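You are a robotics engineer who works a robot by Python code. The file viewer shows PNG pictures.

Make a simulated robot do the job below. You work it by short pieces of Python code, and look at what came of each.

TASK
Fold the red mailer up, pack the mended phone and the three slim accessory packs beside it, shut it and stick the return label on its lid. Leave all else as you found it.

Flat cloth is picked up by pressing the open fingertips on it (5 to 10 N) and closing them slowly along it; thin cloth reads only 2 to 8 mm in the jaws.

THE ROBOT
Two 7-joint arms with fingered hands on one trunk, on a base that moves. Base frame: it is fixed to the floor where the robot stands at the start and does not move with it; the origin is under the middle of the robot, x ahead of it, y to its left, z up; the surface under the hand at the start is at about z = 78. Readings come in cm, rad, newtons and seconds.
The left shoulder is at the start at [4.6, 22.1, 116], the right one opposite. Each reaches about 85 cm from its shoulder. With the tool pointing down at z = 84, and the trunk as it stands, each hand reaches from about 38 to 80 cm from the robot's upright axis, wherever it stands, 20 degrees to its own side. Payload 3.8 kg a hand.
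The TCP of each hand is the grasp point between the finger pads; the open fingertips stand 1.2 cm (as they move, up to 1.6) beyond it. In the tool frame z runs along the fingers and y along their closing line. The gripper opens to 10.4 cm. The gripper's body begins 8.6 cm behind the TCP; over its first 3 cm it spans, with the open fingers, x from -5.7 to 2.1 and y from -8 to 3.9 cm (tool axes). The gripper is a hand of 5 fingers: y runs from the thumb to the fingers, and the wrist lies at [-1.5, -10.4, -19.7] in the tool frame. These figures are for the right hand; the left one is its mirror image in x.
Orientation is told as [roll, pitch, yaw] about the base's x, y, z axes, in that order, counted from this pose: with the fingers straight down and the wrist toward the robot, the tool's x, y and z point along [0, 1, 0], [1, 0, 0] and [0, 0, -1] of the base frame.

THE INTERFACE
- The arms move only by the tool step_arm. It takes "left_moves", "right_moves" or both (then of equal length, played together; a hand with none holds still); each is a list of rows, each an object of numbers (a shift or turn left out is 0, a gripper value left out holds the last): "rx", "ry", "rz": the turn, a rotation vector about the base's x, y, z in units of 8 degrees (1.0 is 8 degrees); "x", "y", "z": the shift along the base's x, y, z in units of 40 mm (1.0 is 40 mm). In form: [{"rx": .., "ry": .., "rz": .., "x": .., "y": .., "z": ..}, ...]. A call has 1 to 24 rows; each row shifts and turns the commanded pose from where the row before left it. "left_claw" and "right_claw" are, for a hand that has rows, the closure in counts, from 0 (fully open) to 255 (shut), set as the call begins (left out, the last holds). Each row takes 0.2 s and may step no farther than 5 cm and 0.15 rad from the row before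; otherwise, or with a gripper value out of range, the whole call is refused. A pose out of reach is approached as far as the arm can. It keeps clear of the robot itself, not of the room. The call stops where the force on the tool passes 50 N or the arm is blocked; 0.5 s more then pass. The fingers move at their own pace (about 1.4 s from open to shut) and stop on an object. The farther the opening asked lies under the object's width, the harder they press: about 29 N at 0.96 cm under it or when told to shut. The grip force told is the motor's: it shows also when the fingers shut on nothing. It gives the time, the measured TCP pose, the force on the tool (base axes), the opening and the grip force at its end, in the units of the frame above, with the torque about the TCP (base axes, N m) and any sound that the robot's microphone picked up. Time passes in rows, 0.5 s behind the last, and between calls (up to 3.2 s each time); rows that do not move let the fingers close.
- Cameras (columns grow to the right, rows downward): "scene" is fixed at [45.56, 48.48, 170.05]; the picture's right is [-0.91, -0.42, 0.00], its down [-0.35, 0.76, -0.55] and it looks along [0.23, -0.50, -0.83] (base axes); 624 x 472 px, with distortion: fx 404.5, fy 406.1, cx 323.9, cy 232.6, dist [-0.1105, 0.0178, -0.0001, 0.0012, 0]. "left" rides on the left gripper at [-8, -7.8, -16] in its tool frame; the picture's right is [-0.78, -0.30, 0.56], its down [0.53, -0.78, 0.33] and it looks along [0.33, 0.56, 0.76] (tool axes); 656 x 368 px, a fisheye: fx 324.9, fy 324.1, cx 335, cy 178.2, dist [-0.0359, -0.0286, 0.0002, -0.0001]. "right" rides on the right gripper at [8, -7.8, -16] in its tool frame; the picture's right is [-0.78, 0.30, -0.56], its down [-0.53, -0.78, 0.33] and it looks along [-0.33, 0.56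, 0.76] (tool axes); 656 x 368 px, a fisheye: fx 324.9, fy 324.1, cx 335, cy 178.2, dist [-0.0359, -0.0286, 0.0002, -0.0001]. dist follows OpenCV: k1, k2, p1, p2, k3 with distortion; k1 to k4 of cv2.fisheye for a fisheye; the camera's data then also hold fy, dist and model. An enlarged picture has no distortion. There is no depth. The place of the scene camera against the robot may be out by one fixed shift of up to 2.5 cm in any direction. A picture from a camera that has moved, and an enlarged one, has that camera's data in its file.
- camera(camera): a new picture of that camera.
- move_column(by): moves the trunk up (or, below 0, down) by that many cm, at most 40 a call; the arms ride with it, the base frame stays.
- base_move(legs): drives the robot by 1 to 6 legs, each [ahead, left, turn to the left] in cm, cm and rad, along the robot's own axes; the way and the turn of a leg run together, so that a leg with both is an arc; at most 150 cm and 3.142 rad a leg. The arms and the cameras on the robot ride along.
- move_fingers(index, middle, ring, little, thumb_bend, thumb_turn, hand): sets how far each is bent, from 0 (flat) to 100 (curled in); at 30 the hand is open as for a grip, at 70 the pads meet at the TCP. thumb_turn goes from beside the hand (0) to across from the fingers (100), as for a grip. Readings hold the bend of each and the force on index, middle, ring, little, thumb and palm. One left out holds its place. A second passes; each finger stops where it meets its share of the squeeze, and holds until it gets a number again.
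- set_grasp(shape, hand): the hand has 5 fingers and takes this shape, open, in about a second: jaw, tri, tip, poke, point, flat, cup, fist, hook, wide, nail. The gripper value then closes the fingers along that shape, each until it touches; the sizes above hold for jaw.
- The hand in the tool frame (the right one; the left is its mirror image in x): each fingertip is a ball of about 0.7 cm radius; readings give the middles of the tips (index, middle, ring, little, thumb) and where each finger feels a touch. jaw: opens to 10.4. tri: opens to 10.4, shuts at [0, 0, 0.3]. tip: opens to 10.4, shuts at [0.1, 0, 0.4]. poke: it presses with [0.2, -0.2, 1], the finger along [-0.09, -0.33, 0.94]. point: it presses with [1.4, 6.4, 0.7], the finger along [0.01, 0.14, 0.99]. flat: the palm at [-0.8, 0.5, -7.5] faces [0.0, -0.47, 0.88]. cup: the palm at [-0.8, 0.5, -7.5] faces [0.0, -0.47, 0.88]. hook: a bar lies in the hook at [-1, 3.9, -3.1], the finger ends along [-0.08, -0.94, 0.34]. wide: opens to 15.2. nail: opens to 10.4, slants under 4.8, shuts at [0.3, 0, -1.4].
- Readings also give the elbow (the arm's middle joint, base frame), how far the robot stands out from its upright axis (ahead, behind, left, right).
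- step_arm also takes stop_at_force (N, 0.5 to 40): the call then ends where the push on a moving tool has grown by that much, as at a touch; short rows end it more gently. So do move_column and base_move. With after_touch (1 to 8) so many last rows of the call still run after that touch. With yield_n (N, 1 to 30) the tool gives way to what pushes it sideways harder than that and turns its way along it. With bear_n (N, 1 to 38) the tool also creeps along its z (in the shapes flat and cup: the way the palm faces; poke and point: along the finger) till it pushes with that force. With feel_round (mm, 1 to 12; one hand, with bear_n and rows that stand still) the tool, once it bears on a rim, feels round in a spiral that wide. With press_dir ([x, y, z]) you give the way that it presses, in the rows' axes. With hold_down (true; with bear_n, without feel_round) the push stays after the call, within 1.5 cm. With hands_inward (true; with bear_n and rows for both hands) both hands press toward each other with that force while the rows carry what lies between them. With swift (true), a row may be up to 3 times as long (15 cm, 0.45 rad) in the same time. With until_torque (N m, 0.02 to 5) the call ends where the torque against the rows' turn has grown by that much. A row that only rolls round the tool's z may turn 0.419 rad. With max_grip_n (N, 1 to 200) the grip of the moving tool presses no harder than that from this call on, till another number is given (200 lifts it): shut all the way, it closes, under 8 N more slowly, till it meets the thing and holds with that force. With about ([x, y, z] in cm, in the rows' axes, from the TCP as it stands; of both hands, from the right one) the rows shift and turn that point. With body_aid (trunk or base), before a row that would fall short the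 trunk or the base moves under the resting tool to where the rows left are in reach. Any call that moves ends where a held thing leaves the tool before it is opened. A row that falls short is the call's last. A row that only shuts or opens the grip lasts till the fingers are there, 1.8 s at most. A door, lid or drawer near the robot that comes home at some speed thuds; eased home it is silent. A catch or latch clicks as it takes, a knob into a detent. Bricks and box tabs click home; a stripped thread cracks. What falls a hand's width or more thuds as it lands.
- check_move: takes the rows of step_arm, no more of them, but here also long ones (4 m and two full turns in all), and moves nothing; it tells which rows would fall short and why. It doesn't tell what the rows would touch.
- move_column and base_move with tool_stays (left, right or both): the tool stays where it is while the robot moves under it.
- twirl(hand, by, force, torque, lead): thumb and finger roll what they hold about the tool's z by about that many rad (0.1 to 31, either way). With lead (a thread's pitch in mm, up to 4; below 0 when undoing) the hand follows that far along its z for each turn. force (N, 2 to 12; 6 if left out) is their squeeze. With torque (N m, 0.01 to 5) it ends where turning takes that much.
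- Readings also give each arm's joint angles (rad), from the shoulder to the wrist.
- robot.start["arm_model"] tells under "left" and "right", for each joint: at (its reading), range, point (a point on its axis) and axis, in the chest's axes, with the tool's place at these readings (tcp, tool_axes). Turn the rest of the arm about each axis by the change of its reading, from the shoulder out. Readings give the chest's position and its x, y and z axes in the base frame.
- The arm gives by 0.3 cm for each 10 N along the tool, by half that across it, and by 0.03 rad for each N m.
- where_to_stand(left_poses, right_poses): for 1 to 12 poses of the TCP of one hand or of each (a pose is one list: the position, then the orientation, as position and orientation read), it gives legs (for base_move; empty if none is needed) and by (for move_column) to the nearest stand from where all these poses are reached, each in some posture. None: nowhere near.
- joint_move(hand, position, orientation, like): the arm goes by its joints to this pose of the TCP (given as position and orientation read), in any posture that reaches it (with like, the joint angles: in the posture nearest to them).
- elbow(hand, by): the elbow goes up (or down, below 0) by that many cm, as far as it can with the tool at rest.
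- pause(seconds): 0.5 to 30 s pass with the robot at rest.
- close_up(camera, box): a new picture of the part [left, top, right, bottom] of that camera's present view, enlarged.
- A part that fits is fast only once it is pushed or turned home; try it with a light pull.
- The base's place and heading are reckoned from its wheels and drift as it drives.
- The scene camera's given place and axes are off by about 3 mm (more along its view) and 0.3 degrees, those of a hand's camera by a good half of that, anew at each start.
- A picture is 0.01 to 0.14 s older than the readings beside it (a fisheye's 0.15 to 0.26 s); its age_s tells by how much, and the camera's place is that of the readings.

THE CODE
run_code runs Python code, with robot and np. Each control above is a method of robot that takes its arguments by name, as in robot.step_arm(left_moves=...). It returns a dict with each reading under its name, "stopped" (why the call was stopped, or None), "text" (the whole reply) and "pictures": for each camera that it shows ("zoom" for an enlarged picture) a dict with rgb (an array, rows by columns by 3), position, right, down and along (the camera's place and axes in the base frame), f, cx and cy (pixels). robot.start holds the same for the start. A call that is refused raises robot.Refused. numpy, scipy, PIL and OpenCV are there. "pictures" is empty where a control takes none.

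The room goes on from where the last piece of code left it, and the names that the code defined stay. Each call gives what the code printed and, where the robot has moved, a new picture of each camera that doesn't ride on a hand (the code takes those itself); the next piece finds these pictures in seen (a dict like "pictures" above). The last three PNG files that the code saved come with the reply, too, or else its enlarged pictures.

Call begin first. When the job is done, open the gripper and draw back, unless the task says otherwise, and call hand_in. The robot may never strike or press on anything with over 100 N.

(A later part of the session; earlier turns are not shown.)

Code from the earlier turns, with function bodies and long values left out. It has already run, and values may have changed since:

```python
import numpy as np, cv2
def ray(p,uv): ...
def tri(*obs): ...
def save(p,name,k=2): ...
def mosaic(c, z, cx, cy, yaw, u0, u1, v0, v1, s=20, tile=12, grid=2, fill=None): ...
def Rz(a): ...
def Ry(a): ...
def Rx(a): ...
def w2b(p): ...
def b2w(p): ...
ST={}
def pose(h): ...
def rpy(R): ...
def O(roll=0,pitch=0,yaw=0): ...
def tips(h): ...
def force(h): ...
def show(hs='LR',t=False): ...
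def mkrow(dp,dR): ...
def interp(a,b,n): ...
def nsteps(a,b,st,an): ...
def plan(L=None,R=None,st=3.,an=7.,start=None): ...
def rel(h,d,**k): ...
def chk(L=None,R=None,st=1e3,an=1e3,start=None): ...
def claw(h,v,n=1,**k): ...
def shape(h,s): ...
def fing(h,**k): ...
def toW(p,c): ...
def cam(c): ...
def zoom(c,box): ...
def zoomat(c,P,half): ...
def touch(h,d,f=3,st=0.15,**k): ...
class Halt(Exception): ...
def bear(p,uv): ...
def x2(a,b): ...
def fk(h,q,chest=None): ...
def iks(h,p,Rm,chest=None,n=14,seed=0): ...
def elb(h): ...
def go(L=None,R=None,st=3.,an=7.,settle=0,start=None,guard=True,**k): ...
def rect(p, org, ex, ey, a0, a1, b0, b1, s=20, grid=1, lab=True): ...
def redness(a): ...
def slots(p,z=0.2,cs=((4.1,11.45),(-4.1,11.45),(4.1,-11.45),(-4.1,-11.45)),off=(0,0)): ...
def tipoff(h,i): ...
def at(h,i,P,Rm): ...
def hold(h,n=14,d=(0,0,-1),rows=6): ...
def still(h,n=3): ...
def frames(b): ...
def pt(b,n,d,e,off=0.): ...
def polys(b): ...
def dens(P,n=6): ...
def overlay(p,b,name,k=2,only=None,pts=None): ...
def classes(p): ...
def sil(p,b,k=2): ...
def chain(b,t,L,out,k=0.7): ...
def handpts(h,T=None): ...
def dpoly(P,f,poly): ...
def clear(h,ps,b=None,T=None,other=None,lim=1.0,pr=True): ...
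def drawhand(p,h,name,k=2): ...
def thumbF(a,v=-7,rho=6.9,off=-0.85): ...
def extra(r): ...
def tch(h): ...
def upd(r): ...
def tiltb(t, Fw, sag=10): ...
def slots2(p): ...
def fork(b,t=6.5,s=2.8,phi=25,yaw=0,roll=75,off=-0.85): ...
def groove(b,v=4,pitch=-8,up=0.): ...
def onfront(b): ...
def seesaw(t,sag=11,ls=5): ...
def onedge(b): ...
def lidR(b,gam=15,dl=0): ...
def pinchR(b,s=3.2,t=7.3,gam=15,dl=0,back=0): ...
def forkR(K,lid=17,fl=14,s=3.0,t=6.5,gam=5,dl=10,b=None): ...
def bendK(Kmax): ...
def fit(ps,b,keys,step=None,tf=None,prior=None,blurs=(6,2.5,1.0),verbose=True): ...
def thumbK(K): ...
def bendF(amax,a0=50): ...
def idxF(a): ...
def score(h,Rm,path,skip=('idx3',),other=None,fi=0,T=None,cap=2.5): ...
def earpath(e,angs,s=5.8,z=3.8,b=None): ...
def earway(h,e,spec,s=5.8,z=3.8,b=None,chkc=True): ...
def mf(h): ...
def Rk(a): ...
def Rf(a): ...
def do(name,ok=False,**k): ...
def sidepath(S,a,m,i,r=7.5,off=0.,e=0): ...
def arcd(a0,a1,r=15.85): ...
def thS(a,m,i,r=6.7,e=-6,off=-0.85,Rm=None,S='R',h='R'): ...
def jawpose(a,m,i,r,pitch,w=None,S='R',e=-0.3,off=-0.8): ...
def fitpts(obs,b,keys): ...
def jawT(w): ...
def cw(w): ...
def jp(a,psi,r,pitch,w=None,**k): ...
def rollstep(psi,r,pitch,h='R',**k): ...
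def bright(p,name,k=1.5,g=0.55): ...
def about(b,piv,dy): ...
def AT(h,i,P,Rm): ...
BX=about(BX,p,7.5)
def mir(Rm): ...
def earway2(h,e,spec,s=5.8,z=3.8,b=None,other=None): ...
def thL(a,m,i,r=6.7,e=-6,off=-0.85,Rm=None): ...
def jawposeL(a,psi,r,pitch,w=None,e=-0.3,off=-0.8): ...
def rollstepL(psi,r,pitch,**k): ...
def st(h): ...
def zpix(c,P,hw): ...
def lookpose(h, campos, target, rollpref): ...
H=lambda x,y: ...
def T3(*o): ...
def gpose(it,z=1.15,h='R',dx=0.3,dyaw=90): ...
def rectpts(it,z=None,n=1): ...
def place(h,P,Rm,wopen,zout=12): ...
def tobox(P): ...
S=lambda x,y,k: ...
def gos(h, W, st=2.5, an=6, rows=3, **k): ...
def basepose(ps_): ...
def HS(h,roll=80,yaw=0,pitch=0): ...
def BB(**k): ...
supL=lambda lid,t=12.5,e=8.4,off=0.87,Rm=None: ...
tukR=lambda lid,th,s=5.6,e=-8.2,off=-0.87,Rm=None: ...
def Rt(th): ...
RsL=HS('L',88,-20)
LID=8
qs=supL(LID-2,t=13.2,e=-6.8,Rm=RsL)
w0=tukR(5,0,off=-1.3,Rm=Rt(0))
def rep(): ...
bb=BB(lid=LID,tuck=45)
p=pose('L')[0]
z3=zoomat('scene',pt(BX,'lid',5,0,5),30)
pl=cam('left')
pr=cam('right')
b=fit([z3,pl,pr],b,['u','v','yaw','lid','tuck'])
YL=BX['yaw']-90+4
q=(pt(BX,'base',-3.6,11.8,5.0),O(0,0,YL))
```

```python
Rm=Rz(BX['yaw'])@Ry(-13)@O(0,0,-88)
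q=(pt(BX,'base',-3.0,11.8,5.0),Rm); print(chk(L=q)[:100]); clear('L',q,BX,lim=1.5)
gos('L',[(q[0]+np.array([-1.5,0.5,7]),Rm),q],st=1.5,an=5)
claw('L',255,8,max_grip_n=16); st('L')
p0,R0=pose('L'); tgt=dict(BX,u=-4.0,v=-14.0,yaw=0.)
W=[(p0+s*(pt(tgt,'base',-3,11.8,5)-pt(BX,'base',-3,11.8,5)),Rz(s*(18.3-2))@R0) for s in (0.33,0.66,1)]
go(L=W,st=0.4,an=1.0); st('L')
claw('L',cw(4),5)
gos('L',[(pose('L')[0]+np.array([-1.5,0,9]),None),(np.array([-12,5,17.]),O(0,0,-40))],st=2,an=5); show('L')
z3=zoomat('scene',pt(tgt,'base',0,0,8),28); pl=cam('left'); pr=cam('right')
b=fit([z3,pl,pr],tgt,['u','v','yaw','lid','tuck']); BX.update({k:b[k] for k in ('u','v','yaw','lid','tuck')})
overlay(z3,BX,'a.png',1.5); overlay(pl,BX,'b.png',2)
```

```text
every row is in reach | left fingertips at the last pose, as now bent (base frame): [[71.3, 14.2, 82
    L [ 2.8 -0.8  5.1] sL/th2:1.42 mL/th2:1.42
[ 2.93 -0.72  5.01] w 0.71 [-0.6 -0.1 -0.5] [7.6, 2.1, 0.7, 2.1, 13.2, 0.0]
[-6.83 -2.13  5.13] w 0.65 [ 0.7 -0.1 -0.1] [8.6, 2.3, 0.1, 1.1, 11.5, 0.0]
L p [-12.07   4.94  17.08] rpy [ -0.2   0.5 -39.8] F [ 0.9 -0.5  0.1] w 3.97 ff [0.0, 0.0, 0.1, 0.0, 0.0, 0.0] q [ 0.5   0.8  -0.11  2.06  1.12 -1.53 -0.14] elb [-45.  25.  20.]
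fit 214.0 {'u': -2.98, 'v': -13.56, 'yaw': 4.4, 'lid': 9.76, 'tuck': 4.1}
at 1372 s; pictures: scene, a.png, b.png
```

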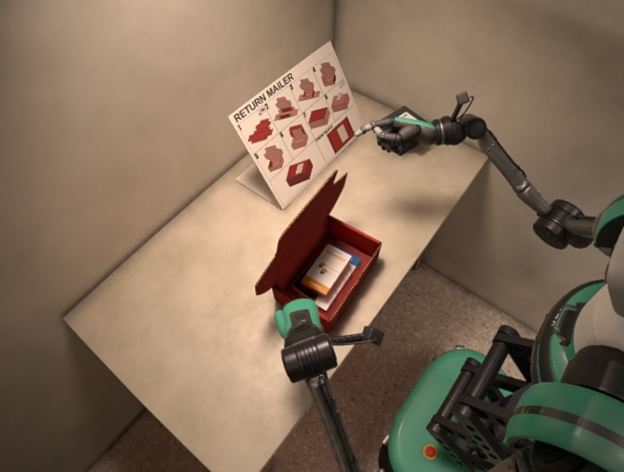

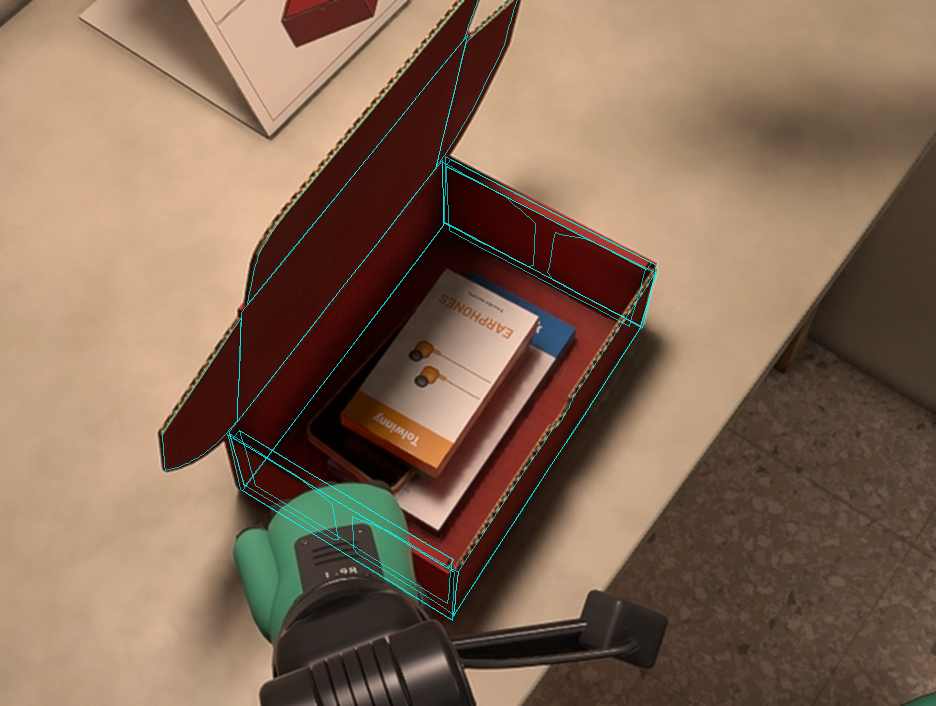

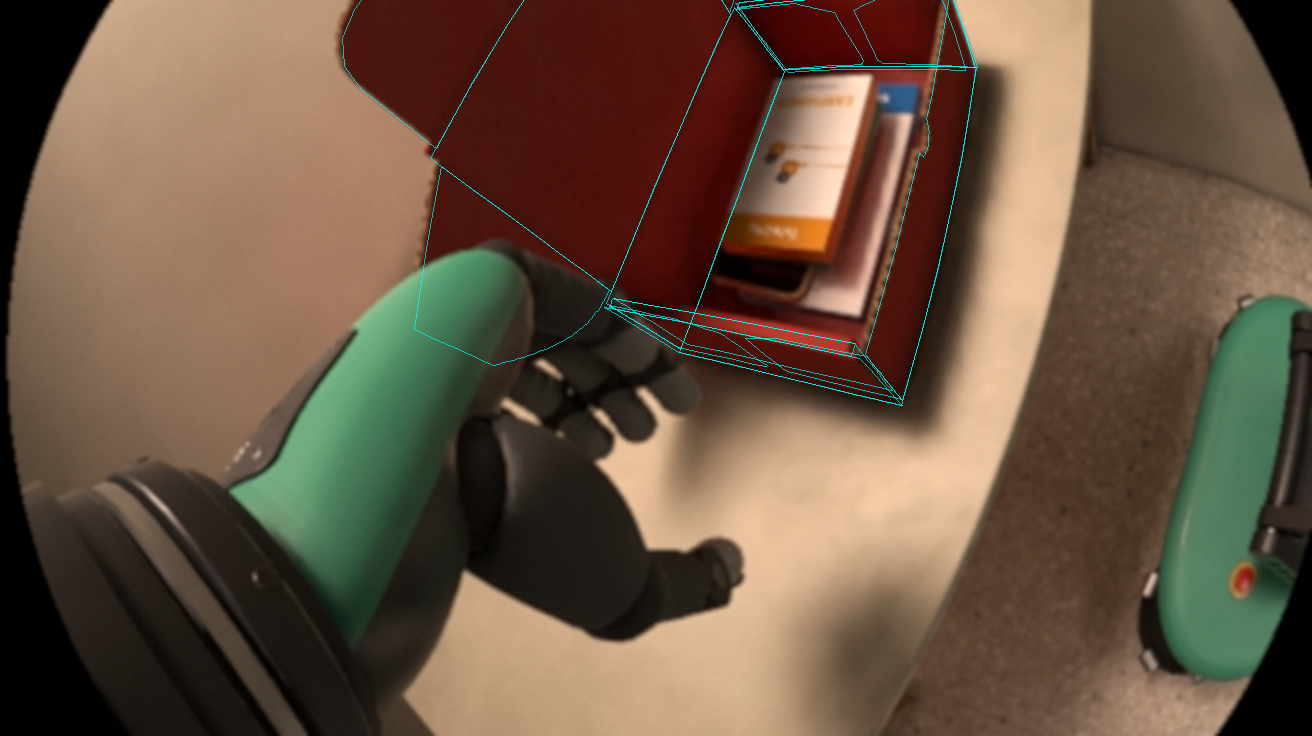

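```python
ps=cam('scene'); save(ps,'s.png') if False else None
pz=zoomat('scene',[BX['u']+3,BX['v'],7],22)
overlay(pz,BX,'ov.png',k=1)
pl=cam('left'); pr_=cam('right')
from PIL import Image
Image.fromarray(np.vstack([pl['rgb'],pr_['rgb']]).astype(np.uint8)).save('hands.png')
Image.fromarray(ps['rgb'].astype(np.uint8)).resize((1248,944)).save('s.png')
for n in ['base','F','K','lid','tuck','fL','fR','sL','mL','iL']:
    print(n,[np.round(pt(BB(u=0,v=0,yaw=0),n,d,e),2).tolist() for d,e in [(0,0),(1,0),(0,1)]])
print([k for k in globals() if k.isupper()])
```

```text
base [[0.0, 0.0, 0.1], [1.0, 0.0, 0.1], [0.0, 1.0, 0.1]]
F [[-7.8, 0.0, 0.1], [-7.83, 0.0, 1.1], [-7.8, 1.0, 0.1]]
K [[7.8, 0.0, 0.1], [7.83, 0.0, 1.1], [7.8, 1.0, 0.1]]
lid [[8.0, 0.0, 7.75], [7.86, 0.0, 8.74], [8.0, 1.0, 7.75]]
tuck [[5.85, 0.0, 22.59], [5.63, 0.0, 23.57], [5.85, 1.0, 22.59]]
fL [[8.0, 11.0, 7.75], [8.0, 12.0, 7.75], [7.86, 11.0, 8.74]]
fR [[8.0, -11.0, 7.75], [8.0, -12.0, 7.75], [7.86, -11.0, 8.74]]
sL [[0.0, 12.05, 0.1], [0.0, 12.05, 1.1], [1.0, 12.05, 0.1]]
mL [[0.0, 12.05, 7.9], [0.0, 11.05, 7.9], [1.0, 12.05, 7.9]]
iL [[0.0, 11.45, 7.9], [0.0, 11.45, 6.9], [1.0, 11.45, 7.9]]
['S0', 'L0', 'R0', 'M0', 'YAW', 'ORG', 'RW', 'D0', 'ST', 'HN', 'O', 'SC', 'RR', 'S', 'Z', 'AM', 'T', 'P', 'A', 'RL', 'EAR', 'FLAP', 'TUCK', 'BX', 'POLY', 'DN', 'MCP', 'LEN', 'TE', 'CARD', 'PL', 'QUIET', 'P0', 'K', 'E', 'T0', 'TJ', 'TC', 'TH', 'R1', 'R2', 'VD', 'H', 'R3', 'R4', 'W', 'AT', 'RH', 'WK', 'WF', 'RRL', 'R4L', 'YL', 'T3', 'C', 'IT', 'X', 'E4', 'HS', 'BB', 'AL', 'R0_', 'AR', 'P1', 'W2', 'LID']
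at 1372 s; pictures: ov.png, hands.png, s.png
```

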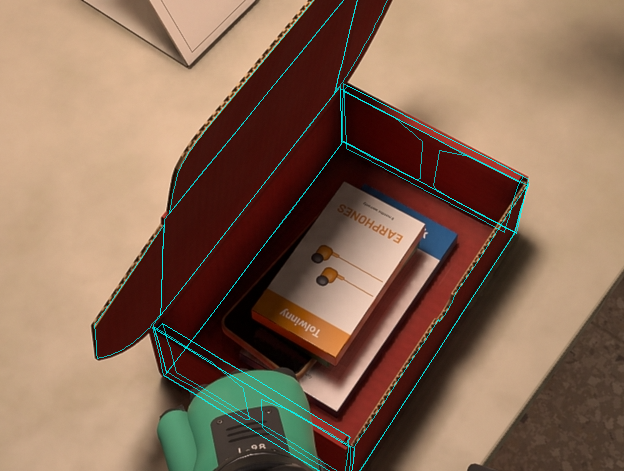

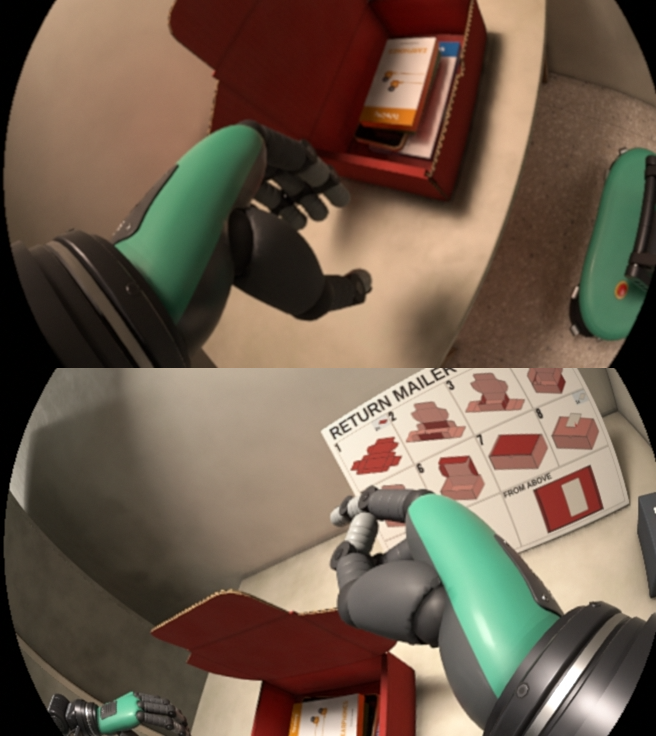

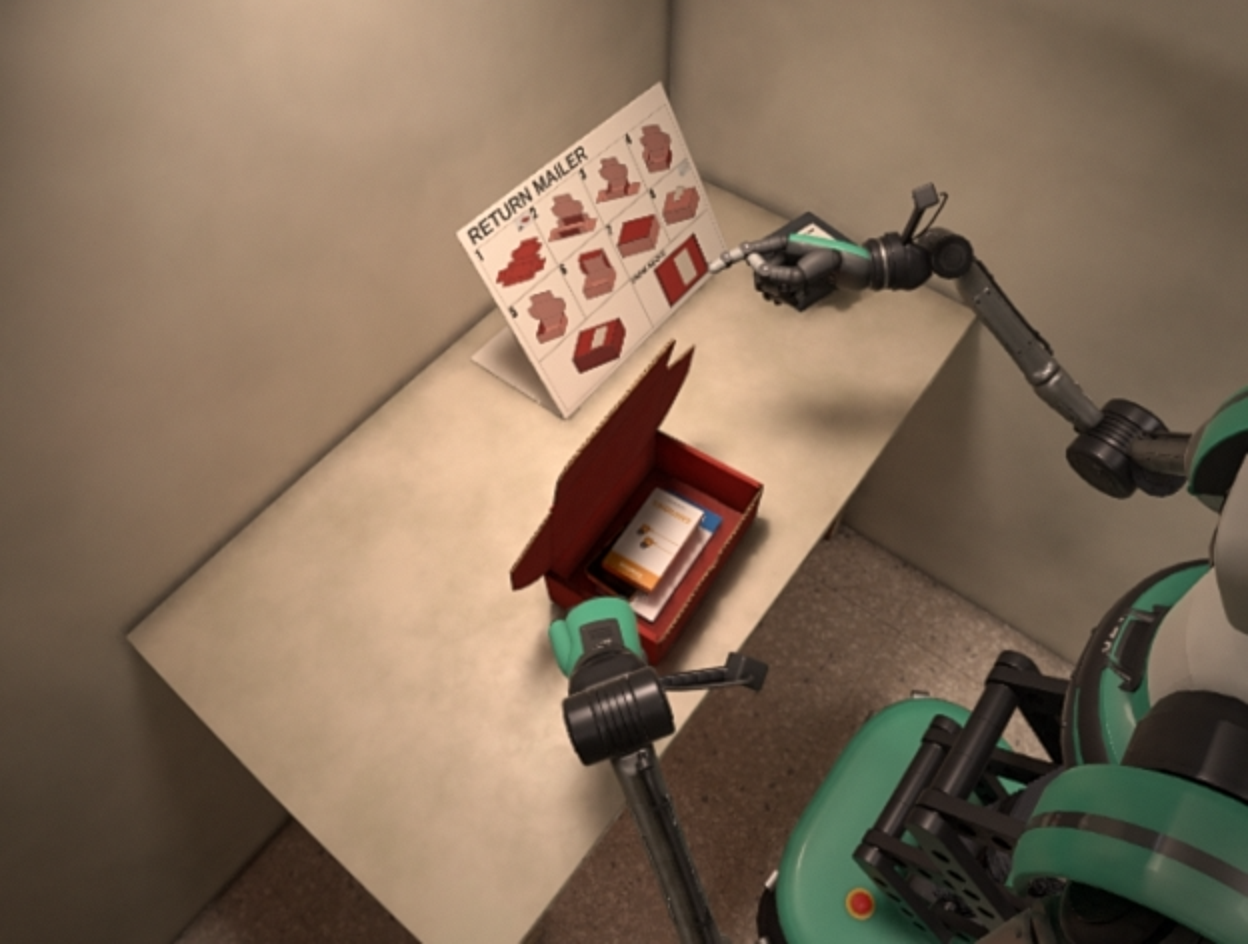

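```python
import dis
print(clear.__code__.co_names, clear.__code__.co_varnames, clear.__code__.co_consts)
hp=handpts('L'); print(type(hp),len(hp)); 
try:
    for x in hp[:60]: print(x)
except Exception as e: print(e)
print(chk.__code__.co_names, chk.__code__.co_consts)
print(jawT(0.3)); print(jawT(4))
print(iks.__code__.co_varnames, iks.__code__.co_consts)
```

```text
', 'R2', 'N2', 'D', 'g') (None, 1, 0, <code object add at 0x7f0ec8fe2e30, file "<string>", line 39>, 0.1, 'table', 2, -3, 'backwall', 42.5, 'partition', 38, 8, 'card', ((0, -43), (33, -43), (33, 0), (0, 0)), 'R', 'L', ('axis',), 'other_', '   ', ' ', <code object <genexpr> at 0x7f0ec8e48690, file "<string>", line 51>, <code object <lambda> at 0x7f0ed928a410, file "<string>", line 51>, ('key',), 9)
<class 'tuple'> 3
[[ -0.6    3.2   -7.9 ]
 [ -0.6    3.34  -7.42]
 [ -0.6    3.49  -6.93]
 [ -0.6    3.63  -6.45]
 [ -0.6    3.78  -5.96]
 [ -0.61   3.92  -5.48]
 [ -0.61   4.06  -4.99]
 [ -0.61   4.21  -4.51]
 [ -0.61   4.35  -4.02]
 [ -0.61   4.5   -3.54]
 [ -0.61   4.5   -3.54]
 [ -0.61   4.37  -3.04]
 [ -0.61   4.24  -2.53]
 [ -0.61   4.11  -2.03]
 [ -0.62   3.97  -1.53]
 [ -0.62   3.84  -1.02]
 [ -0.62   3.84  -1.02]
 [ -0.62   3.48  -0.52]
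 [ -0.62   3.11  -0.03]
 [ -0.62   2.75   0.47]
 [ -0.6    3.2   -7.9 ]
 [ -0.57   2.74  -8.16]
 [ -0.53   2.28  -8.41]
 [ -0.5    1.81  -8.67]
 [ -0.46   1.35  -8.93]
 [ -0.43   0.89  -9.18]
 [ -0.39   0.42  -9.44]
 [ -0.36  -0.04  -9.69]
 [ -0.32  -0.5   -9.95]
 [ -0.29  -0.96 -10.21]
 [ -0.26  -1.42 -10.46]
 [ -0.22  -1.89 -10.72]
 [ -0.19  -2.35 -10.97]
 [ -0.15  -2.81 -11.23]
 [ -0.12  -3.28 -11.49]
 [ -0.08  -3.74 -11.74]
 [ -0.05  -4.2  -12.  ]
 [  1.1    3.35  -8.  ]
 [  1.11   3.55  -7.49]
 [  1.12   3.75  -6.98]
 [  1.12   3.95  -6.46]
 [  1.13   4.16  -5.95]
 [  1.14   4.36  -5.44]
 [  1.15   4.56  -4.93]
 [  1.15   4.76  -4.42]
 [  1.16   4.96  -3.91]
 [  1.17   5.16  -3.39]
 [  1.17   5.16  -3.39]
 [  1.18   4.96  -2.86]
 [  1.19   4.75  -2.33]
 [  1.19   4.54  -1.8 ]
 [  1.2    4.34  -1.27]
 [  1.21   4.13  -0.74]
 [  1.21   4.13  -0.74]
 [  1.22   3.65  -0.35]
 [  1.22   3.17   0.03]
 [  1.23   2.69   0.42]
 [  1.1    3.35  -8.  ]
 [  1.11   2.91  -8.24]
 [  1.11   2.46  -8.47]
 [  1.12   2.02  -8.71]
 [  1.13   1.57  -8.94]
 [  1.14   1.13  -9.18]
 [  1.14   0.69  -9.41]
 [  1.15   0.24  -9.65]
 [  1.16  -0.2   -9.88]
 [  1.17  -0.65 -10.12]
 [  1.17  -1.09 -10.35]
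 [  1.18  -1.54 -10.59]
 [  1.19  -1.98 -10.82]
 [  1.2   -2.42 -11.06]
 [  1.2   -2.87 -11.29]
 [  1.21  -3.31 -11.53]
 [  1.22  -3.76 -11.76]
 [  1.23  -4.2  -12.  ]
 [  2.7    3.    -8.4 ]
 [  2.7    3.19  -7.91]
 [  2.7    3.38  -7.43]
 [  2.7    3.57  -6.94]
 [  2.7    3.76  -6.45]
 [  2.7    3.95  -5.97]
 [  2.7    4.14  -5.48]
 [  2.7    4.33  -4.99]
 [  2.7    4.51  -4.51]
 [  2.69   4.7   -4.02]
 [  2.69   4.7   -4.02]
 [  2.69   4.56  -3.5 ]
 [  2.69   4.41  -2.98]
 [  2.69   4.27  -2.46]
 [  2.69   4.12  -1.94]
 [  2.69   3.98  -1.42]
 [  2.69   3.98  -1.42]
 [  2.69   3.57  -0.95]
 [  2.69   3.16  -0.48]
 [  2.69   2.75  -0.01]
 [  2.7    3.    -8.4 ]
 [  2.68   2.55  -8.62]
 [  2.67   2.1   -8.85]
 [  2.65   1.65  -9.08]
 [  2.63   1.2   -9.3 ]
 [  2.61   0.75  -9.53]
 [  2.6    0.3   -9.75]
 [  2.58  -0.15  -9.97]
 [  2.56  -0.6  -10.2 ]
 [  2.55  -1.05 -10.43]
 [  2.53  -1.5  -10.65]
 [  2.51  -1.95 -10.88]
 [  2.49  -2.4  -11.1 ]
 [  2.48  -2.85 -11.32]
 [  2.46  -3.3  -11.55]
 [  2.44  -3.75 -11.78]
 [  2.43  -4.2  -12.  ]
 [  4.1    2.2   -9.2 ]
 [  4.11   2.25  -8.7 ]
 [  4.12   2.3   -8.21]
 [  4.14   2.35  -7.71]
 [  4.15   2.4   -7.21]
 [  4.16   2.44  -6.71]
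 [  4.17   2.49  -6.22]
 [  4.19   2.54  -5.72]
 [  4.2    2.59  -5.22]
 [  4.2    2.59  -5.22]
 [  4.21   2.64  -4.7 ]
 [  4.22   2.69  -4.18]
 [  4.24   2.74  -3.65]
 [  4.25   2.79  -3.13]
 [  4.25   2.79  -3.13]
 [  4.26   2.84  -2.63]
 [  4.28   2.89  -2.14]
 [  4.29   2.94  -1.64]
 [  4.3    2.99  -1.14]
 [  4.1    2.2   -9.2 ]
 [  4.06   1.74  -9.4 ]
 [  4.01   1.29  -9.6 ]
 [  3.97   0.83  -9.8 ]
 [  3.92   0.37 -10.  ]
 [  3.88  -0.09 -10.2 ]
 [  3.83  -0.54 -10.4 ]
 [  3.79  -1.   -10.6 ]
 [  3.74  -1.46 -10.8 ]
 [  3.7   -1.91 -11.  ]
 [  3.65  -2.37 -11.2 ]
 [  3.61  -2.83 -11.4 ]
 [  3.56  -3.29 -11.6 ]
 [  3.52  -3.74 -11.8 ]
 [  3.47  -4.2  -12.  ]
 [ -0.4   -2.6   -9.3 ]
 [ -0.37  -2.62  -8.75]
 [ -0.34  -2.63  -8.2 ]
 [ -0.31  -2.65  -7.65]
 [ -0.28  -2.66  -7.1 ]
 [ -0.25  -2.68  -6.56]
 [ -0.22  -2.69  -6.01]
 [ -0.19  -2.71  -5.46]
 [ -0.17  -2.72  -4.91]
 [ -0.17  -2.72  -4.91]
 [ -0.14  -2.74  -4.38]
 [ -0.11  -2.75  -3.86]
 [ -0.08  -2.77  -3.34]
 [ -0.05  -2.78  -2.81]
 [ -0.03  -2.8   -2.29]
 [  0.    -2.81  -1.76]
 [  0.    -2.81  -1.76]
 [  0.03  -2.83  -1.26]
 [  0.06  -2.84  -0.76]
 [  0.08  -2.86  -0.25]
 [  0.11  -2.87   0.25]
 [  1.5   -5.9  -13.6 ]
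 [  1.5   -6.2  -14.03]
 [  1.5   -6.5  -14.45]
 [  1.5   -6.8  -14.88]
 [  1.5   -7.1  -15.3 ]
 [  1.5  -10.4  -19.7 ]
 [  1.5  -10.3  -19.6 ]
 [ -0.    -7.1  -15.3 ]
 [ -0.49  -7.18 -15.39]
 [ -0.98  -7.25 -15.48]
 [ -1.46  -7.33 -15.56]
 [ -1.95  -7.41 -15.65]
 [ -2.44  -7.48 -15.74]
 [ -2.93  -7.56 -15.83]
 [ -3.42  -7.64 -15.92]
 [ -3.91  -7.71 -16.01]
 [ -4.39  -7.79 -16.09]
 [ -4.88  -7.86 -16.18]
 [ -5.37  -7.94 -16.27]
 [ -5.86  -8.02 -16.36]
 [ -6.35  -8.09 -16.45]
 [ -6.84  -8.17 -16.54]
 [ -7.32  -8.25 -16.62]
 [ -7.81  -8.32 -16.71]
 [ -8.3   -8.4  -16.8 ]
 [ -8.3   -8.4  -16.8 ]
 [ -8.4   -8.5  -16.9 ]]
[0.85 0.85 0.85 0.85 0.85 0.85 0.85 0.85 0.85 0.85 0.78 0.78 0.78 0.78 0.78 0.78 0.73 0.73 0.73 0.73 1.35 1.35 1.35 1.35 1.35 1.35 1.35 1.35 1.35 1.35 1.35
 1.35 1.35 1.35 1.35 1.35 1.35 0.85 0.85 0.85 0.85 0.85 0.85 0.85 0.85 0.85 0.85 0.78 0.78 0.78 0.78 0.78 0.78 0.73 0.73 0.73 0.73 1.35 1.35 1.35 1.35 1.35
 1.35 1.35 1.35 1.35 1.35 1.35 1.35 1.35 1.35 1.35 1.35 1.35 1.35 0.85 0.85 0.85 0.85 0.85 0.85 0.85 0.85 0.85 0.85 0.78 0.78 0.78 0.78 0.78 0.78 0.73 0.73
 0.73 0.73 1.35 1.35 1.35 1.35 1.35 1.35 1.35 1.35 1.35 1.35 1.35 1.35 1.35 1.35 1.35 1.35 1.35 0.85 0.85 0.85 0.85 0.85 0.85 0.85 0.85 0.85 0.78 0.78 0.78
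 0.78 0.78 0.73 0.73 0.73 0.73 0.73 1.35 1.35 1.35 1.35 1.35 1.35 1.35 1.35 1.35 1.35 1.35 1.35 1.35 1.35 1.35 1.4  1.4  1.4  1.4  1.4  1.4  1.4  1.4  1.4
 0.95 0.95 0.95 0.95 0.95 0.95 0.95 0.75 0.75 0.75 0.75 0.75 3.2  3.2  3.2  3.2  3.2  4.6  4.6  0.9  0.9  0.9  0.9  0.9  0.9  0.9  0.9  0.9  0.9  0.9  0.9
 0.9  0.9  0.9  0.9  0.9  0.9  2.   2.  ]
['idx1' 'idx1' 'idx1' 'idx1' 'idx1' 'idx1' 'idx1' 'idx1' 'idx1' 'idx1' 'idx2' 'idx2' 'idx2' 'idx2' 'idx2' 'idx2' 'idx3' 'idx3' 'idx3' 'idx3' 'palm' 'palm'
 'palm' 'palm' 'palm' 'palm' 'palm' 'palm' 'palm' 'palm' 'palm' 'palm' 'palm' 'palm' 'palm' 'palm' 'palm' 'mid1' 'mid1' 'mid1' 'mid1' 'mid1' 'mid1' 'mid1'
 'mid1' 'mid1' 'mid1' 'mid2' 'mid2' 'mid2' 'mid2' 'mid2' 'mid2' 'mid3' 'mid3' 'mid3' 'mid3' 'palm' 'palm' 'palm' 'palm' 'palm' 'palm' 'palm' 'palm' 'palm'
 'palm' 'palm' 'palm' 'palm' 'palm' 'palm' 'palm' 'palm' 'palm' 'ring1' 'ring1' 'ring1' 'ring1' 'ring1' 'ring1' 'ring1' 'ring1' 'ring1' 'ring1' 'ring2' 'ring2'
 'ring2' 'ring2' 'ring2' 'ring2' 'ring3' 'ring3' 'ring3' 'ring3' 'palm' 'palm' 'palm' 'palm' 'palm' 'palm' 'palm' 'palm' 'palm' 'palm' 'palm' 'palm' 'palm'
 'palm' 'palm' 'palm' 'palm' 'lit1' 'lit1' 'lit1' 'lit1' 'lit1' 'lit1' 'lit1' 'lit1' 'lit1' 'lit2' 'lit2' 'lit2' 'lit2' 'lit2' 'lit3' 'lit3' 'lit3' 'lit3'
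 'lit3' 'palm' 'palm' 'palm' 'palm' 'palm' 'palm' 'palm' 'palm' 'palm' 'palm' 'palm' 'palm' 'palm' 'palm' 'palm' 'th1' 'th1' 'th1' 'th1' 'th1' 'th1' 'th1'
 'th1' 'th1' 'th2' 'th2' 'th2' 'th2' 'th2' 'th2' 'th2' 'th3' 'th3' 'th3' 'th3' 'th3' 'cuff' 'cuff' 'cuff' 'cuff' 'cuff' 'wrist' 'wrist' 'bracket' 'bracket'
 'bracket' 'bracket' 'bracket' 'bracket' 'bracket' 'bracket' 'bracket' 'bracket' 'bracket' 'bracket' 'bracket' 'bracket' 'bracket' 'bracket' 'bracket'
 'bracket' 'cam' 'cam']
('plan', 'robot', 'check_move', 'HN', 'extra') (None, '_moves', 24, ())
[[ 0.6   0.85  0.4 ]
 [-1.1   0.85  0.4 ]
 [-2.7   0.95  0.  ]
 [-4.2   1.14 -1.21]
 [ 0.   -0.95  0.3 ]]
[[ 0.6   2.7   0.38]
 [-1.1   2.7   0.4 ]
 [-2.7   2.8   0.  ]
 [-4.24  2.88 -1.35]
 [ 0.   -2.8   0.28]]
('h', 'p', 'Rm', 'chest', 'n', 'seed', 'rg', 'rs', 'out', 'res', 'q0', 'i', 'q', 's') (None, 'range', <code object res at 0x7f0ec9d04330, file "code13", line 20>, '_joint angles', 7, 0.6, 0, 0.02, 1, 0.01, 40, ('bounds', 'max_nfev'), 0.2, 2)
at 1372 s; pictures: none, as the robot has not moved
```

```python
def mirT(T): T=np.array(T,float).copy(); T[:,0]*=-1; return T
def RB(): return Rz(BX['yaw'])
def clampL(lid=None,t=12.5,e=9.9,yaw=0,roll=90,out=0.,sh=0.):
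    lid=BX['lid'] if lid is None else lid
    lean=lid-(90-BX['K'])
    Rm=RB()@Ry(-lean)@O(-roll,0,-yaw)
    P=pt(BB(lid=lid),'lid',t,e+out,sh)
    return (P-Rm@np.array([0,0,0.35]),Rm)
c=clampL(); print(c[0],np.round(c[1],2))
for yaw in (0,10,20):
  for t in (12.3,13):
    print('yaw',yaw,'t',t); c=clampL(t=t,yaw=yaw)
    clear('L',c,BX,T=mirT(jawT(4)),lim=0.8)
    print(iks('L',*c) and 'ik ok', chk(L=c))
```

```text
[ 2.42 -2.86 20.12] [[ 0.14  0.99  0.08]
 [ 0.01  0.08 -1.  ]
 [-0.99  0.14 -0.  ]]
yaw 0 t 12.3
    L [ 2.4 -2.9 19.9] fL/palm:0.61
ik ok every row is in reach | left fingertips at the last pose, as now bent (base frame): [[74.9, 13.8, 98.9], [75.1, 13.8, 97.2], [75.4, 14.2, 95.7], [76.0, 15.3, 94.1], [69.4, 14.7, 97.4]]
yaw 0 t 13
    L [ 2.3 -2.9 20.6] fL/palm:0.61
ik ok every row is in reach | left fingertips at the last pose, as now bent (base frame): [[74.8, 13.8, 99.6], [75.0, 13.8, 97.8], [75.3, 14.2, 96.4], [75.9, 15.3, 94.8], [69.3, 14.7, 98.1]]
yaw 10 t 12.3
    L [ 2.5 -2.9 19.9] fL/th1:-0.07 fL/th2:0.69
ik ok every row is in reach | left fingertips at the last pose, as now bent (base frame): [[74.8, 13.4, 98.9], [75.0, 13.3, 97.1], [75.4, 13.7, 95.7], [76.2, 14.7, 94.2], [69.6, 15.2, 97.4]]
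yaw 10 t 13
    L [ 2.4 -2.9 20.6] fL/th1:0.24 fL/th2:0.75
ik ok every row is in reach | left fingertips at the last pose, as now bent (base frame): [[74.7, 13.4, 99.6], [74.9, 13.4, 97.8], [75.3, 13.7, 96.4], [76.1, 14.7, 94.9], [69.5, 15.2, 98.1]]
yaw 20 t 12.3
    L [ 2.6 -2.9 19.9] fL/th1:-1.09 fL/th2:-0.32
ik ok every row is in reach | left fingertips at the last pose, as now bent (base frame): [[74.6, 12.9, 98.9], [74.8, 12.9, 97.1], [75.3, 13.2, 95.7], [76.2, 14.1, 94.2], [69.8, 15.6, 97.5]]
yaw 20 t 13
    L [ 2.5 -2.9 20.6] fL/th1:-0.61 fL/th2:-0.15
ik ok every row is in reach | left fingertips at the last pose, as now bent (base frame): [[74.5, 12.9, 99.6], [74.7, 12.9, 97.8], [75.2, 13.2, 96.4], [76.1, 14.2, 94.9], [69.7, 15.6, 98.1]]
at 1372 s; pictures: scene
```

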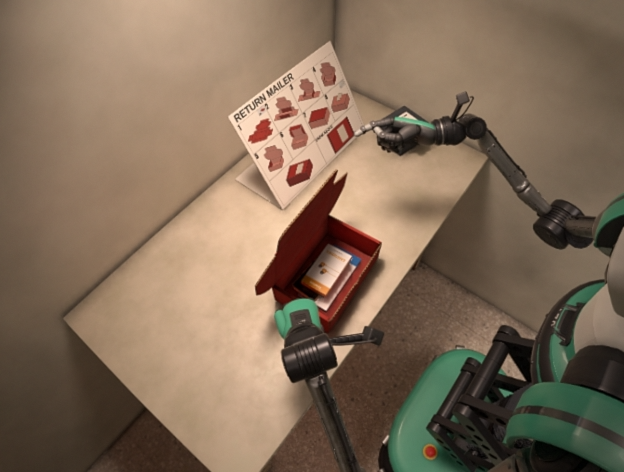

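```python
cL=clampL(t=12.6)
def tk(th,Rm,s=5.7,e=5.,off=-0.87,lid=None): return AT('R',0,pt(BB(tuck=th,**({} if lid is None else dict(lid=lid))),'tuck',s,e,off),Rm)
for ro,pi,ya in [(0,0,0),(20,0,0),(35,0,0),(50,0,0),(20,-10,0),(35,-10,0),(35,0,15)]:
    Rm=RB()@O(ro,pi,ya)
    print('---',ro,pi,ya)
    for th in (4,50,105):
        q=tk(th,Rm)
        clear('R',q,BB(tuck=th),other=cL,lim=1.0)
        s=iks('R',*q,n=6)
        print('      ik',len(s), chk(R=q)[:70])
```

```text
--- 0 0 0
    R [ -4.1 -10.   28.4] tuck/idx3:0.04 tuck/idx2:0.59
      ik 5 every row is in reach | right fingertips at the last pose, as now bent
    R [ -8.2 -10.3  26.4] tuck/idx3:0.04
      ik 6 every row is in reach | right fingertips at the last pose, as now bent
    R [ -9.3 -10.4  21.2] tuck/idx3:0.04
      ik 5 every row is in reach | right fingertips at the last pose, as now bent
--- 20 0 0
    R [ -4.1 -10.   27.9] tuck/idx3:0.04 tuck/idx2:0.52
      ik 5 every row is in reach | right fingertips at the last pose, as now bent
    R [ -8.2 -10.3  25.9] tuck/idx3:0.04
      ik 6 every row is in reach | right fingertips at the last pose, as now bent
    R [ -9.3 -10.4  20.7] tuck/idx3:0.04
      ik 5 every row is in reach | right fingertips at the last pose, as now bent
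--- 35 0 0
    R [-4.2 -9.8 27.6] tuck/idx3:0.04 tuck/idx2:0.45
      ik 6 every row is in reach | right fingertips at the last pose, as now bent
    R [ -8.2 -10.1  25.6] tuck/idx3:0.04
      ik 5 every row is in reach | right fingertips at the last pose, as now bent
    R [ -9.4 -10.2  20.4] tuck/idx3:0.04
      ik 6 every row is in reach | right fingertips at the last pose, as now bent
--- 50 0 0
    R [-4.2 -9.6 27.3] tuck/idx3:0.04 tuck/idx2:0.3 tuck/idx1:0.58
      ik 5 every row is in reach | right fingertips at the last pose, as now bent
    R [-8.2 -9.9 25.3] tuck/idx3:0.04 tuck/idx2:0.98
      ik 6 every row is in reach | right fingertips at the last pose, as now bent
    R [ -9.4 -10.   20.1] tuck/idx3:0.04 tuck/idx2:0.9
      ik 5 every row is in reach | right fingertips at the last pose, as now bent
--- 20 -10 0
    R [ -4.  -10.   26.8] tuck/idx3:0.04 tuck/idx2:0.26
      ik 5 every row is in reach | right fingertips at the last pose, as now bent
    R [ -8.  -10.3  24.8] tuck/idx3:0.04
      ik 6 every row is in reach | right fingertips at the last pose, as now bent
    R [ -9.2 -10.4  19.6] tuck/idx3:0.04
      ik 4 every row is in reach | right fingertips at the last pose, as now bent
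--- 35 -10 0
    R [-3.9 -9.8 26.5] tuck/idx3:0.04 tuck/idx2:0.2
      ik 5 every row is in reach | right fingertips at the last pose, as now bent
    R [ -7.9 -10.1  24.5] tuck/idx3:0.04
      ik 6 every row is in reach | right fingertips at the last pose, as now bent
    R [ -9.1 -10.2  19.3] tuck/idx3:0.04
      ik 6 every row is in reach | right fingertips at the last pose, as now bent
--- 35 0 15
    R [ -3.5 -11.4  27.6] tuck/idx3:0.04 tuck/lit1:0.38 tuck/lit2:0.47 tuck/ring1:0.51 tuck/mid1:0.69 tuck/idx2:0.75 tuck/mid2:0.88 tuck/ring2:0.89
      ik 5 every row is in reach | right fingertips at the last pose, as now bent
    R [ -7.5 -11.7  25.6] tuck/idx3:0.04 tuck/ring1:0.59 tuck/lit1:0.61 tuck/ring2:0.66 tuck/lit2:0.68 tuck/mid1:0.8 tuck/mid2:0.87
      ik 6 every row is in reach | right fingertips at the last pose, as now bent
    R [ -8.7 -11.8  20.4] tuck/idx3:0.04
      ik 6 every row is in reach | right fingertips at the last pose, as now bent
at 1372 s; pictures: scene
```

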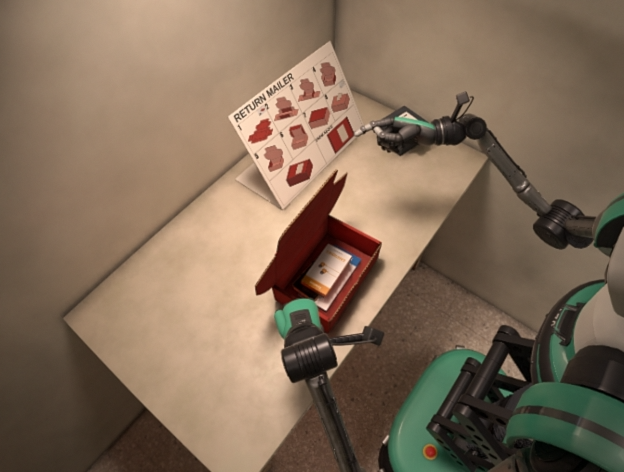

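```python
claw('L',cw(5.5),n=2)
A_=clampL(t=22,out=4.5,sh=10); B_=clampL(t=22,out=4.5); C_=clampL(t=12.6,out=3)
p0=pose('L')
up=(p0[0]+[0,0,8],p0[1])
for a,b in [(p0,up),(up,A_),(A_,B_),(B_,C_)]:
    for q in interp(a,b,4): clear('L',q,BX,lim=1.0)
print(chk(L=[up,A_,B_,C_])[:200])
```

```text
L [-12.    4.9  19.1] 
    L [-12.    4.9  21.1] 
    L [-12.    4.9  23.1] 
    L [-12.    4.9  25.1] 
    L [-11.3   3.9  25.8] 
    L [-10.6   2.8  26.6] 
    L [-9.9  1.8 27.3] 
    L [-9.2  0.8 28.1] 
    L [-6.7  1.  28.4] 
    L [-4.2  1.1 28.8] 
    L [-1.8  1.3 29.2] 
    L [ 0.7  1.5 29.5] 
    L [ 1.1  1.2 27.2] 
    L [ 1.4  0.8 24.9] 
    L [ 1.8  0.5 22.5] 
    L [ 2.2  0.1 20.2] 
every row is in reach | left fingertips at the last pose, as now bent (base frame): [[76.0, 16.7, 99.3], [76.2, 16.7, 97.7], [76.6, 17.0, 96.1], [77.2, 18.2, 94.5], [69.2, 17.8, 97.8]]
at 1373 s; pictures: scene
```

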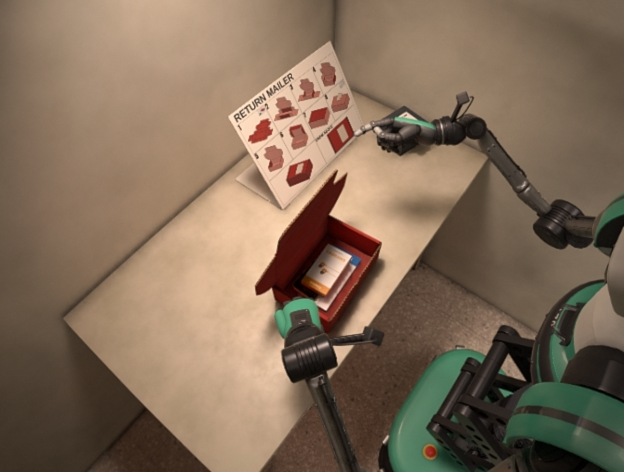

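```python
gos('L',[up,A_,B_]); print(b2w(ST['left_elbow']).round(1),ST['left_joint angles'])
gos('L',[C_]); still('L',2); st('L'); print(b2w(ST['left_elbow']).round(1),ST['left_joint angles'])
pl=cam('left'); pr_=cam('right'); pz=zoomat('scene',[BX['u']+3,BX['v']+2,12],24)
overlay(pl,BX,'l.png',k=2); overlay(pr_,BX,'r.png',k=2); overlay(pz,BX,'ov.png',k=1)
```

```text
[-40.3  12.3  13.9] [0.581, 0.264, 0.241, 1.543, 1.578, -1.119, 0.374]
[ 2.15  0.31 20.48] w 5.45 [0.5 0.5 0.7] [0.0, 0.1, 0.1, 0.0, 0.0, 0.1]
[-41.3  11.   12.7] [0.536, 0.232, 0.197, 1.349, 1.682, -1.08, 0.087]
at 1385 s; pictures: scene, l.png, r.png, ov.png
```

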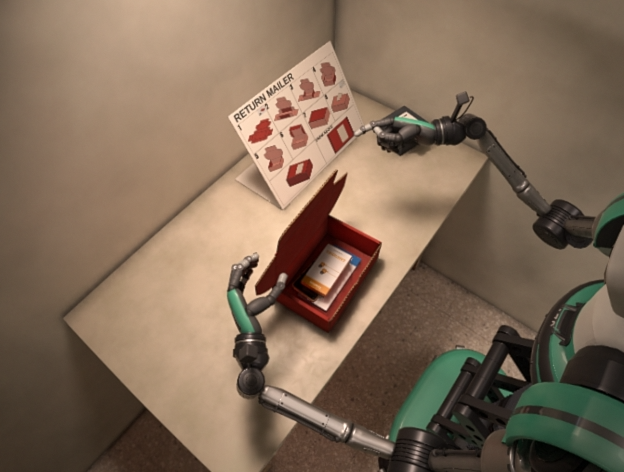

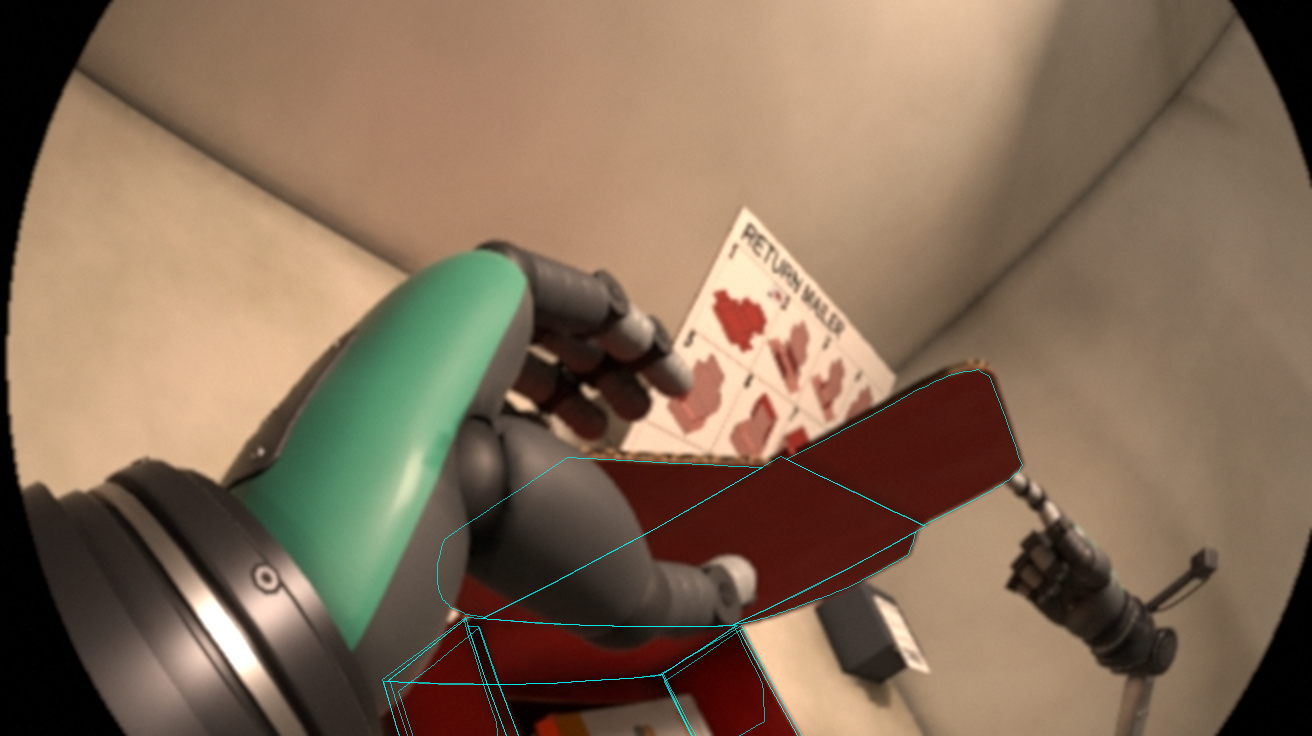

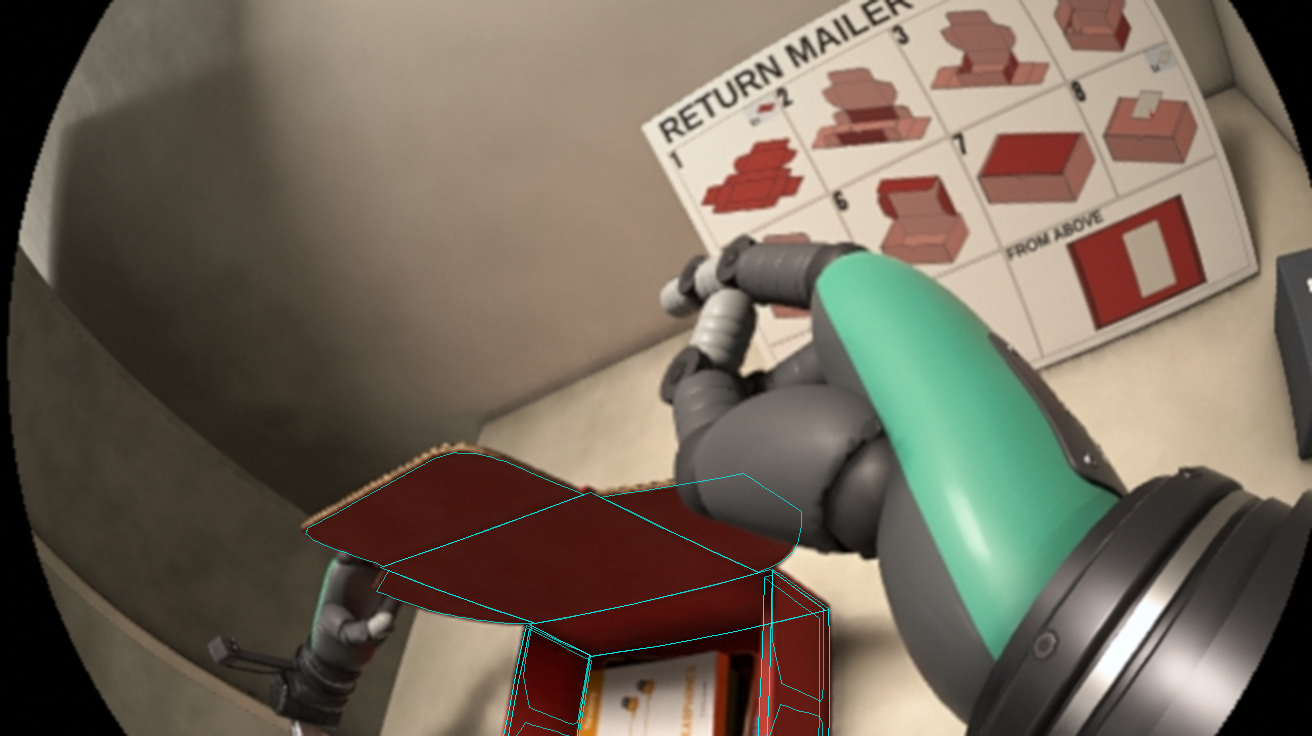

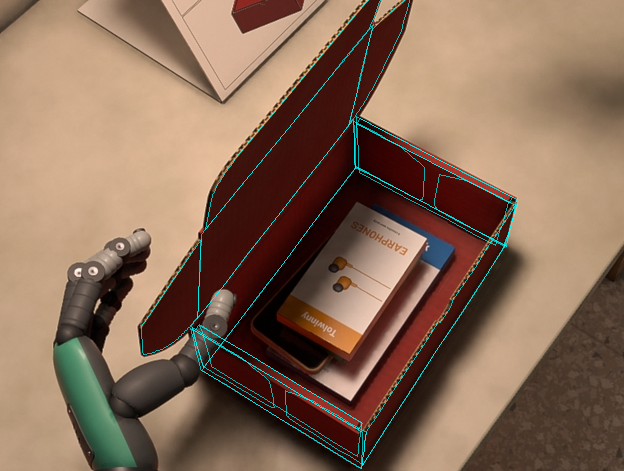

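```python
cL=clampL(t=12.6,e=10.0)
go(L=cL,st=0.5,stop_at_force=2.5); still('L',2); st('L')
claw('L',cw(1.5),n=3,max_grip_n=25); st('L')
claw('L',255,n=5,max_grip_n=25); still('L',3); st('L'); print(np.round(ST['left_fingertips'],2).tolist())
pl=cam('left'); pz=zoomat('scene',[BX['u']+3,BX['v']+2,12],24)
overlay(pl,BX,'l.png',k=2); overlay(pz,BX,'ov.png',k=1)
```

```text
[ 2.38 -2.79 20.19] w 5.45 [ 0.5 -0.2  0.5] [0.0, 0.0, 0.1, 0.0, 0.0, 0.0]
[ 2.37 -2.79 20.19] w 1.66 [-0.7  0.4 -0.2] [0.1, 0.0, 0.1, 0.1, 0.0, 0.0]
[ 2.37 -2.86 20.22] w 0.0 [0.9 2.9 2.6] [12.5, 8.4, 3.1, 1.4, 24.1, 0.0]
[[-0.22, 0.63, 0.29], [1.21, 0.48, 0.38], [2.73, 0.33, -0.02], [4.34, 0.34, -1.34], [-0.02, -0.6, 0.31]]
at 1393 s; pictures: scene, l.png, ov.png
```

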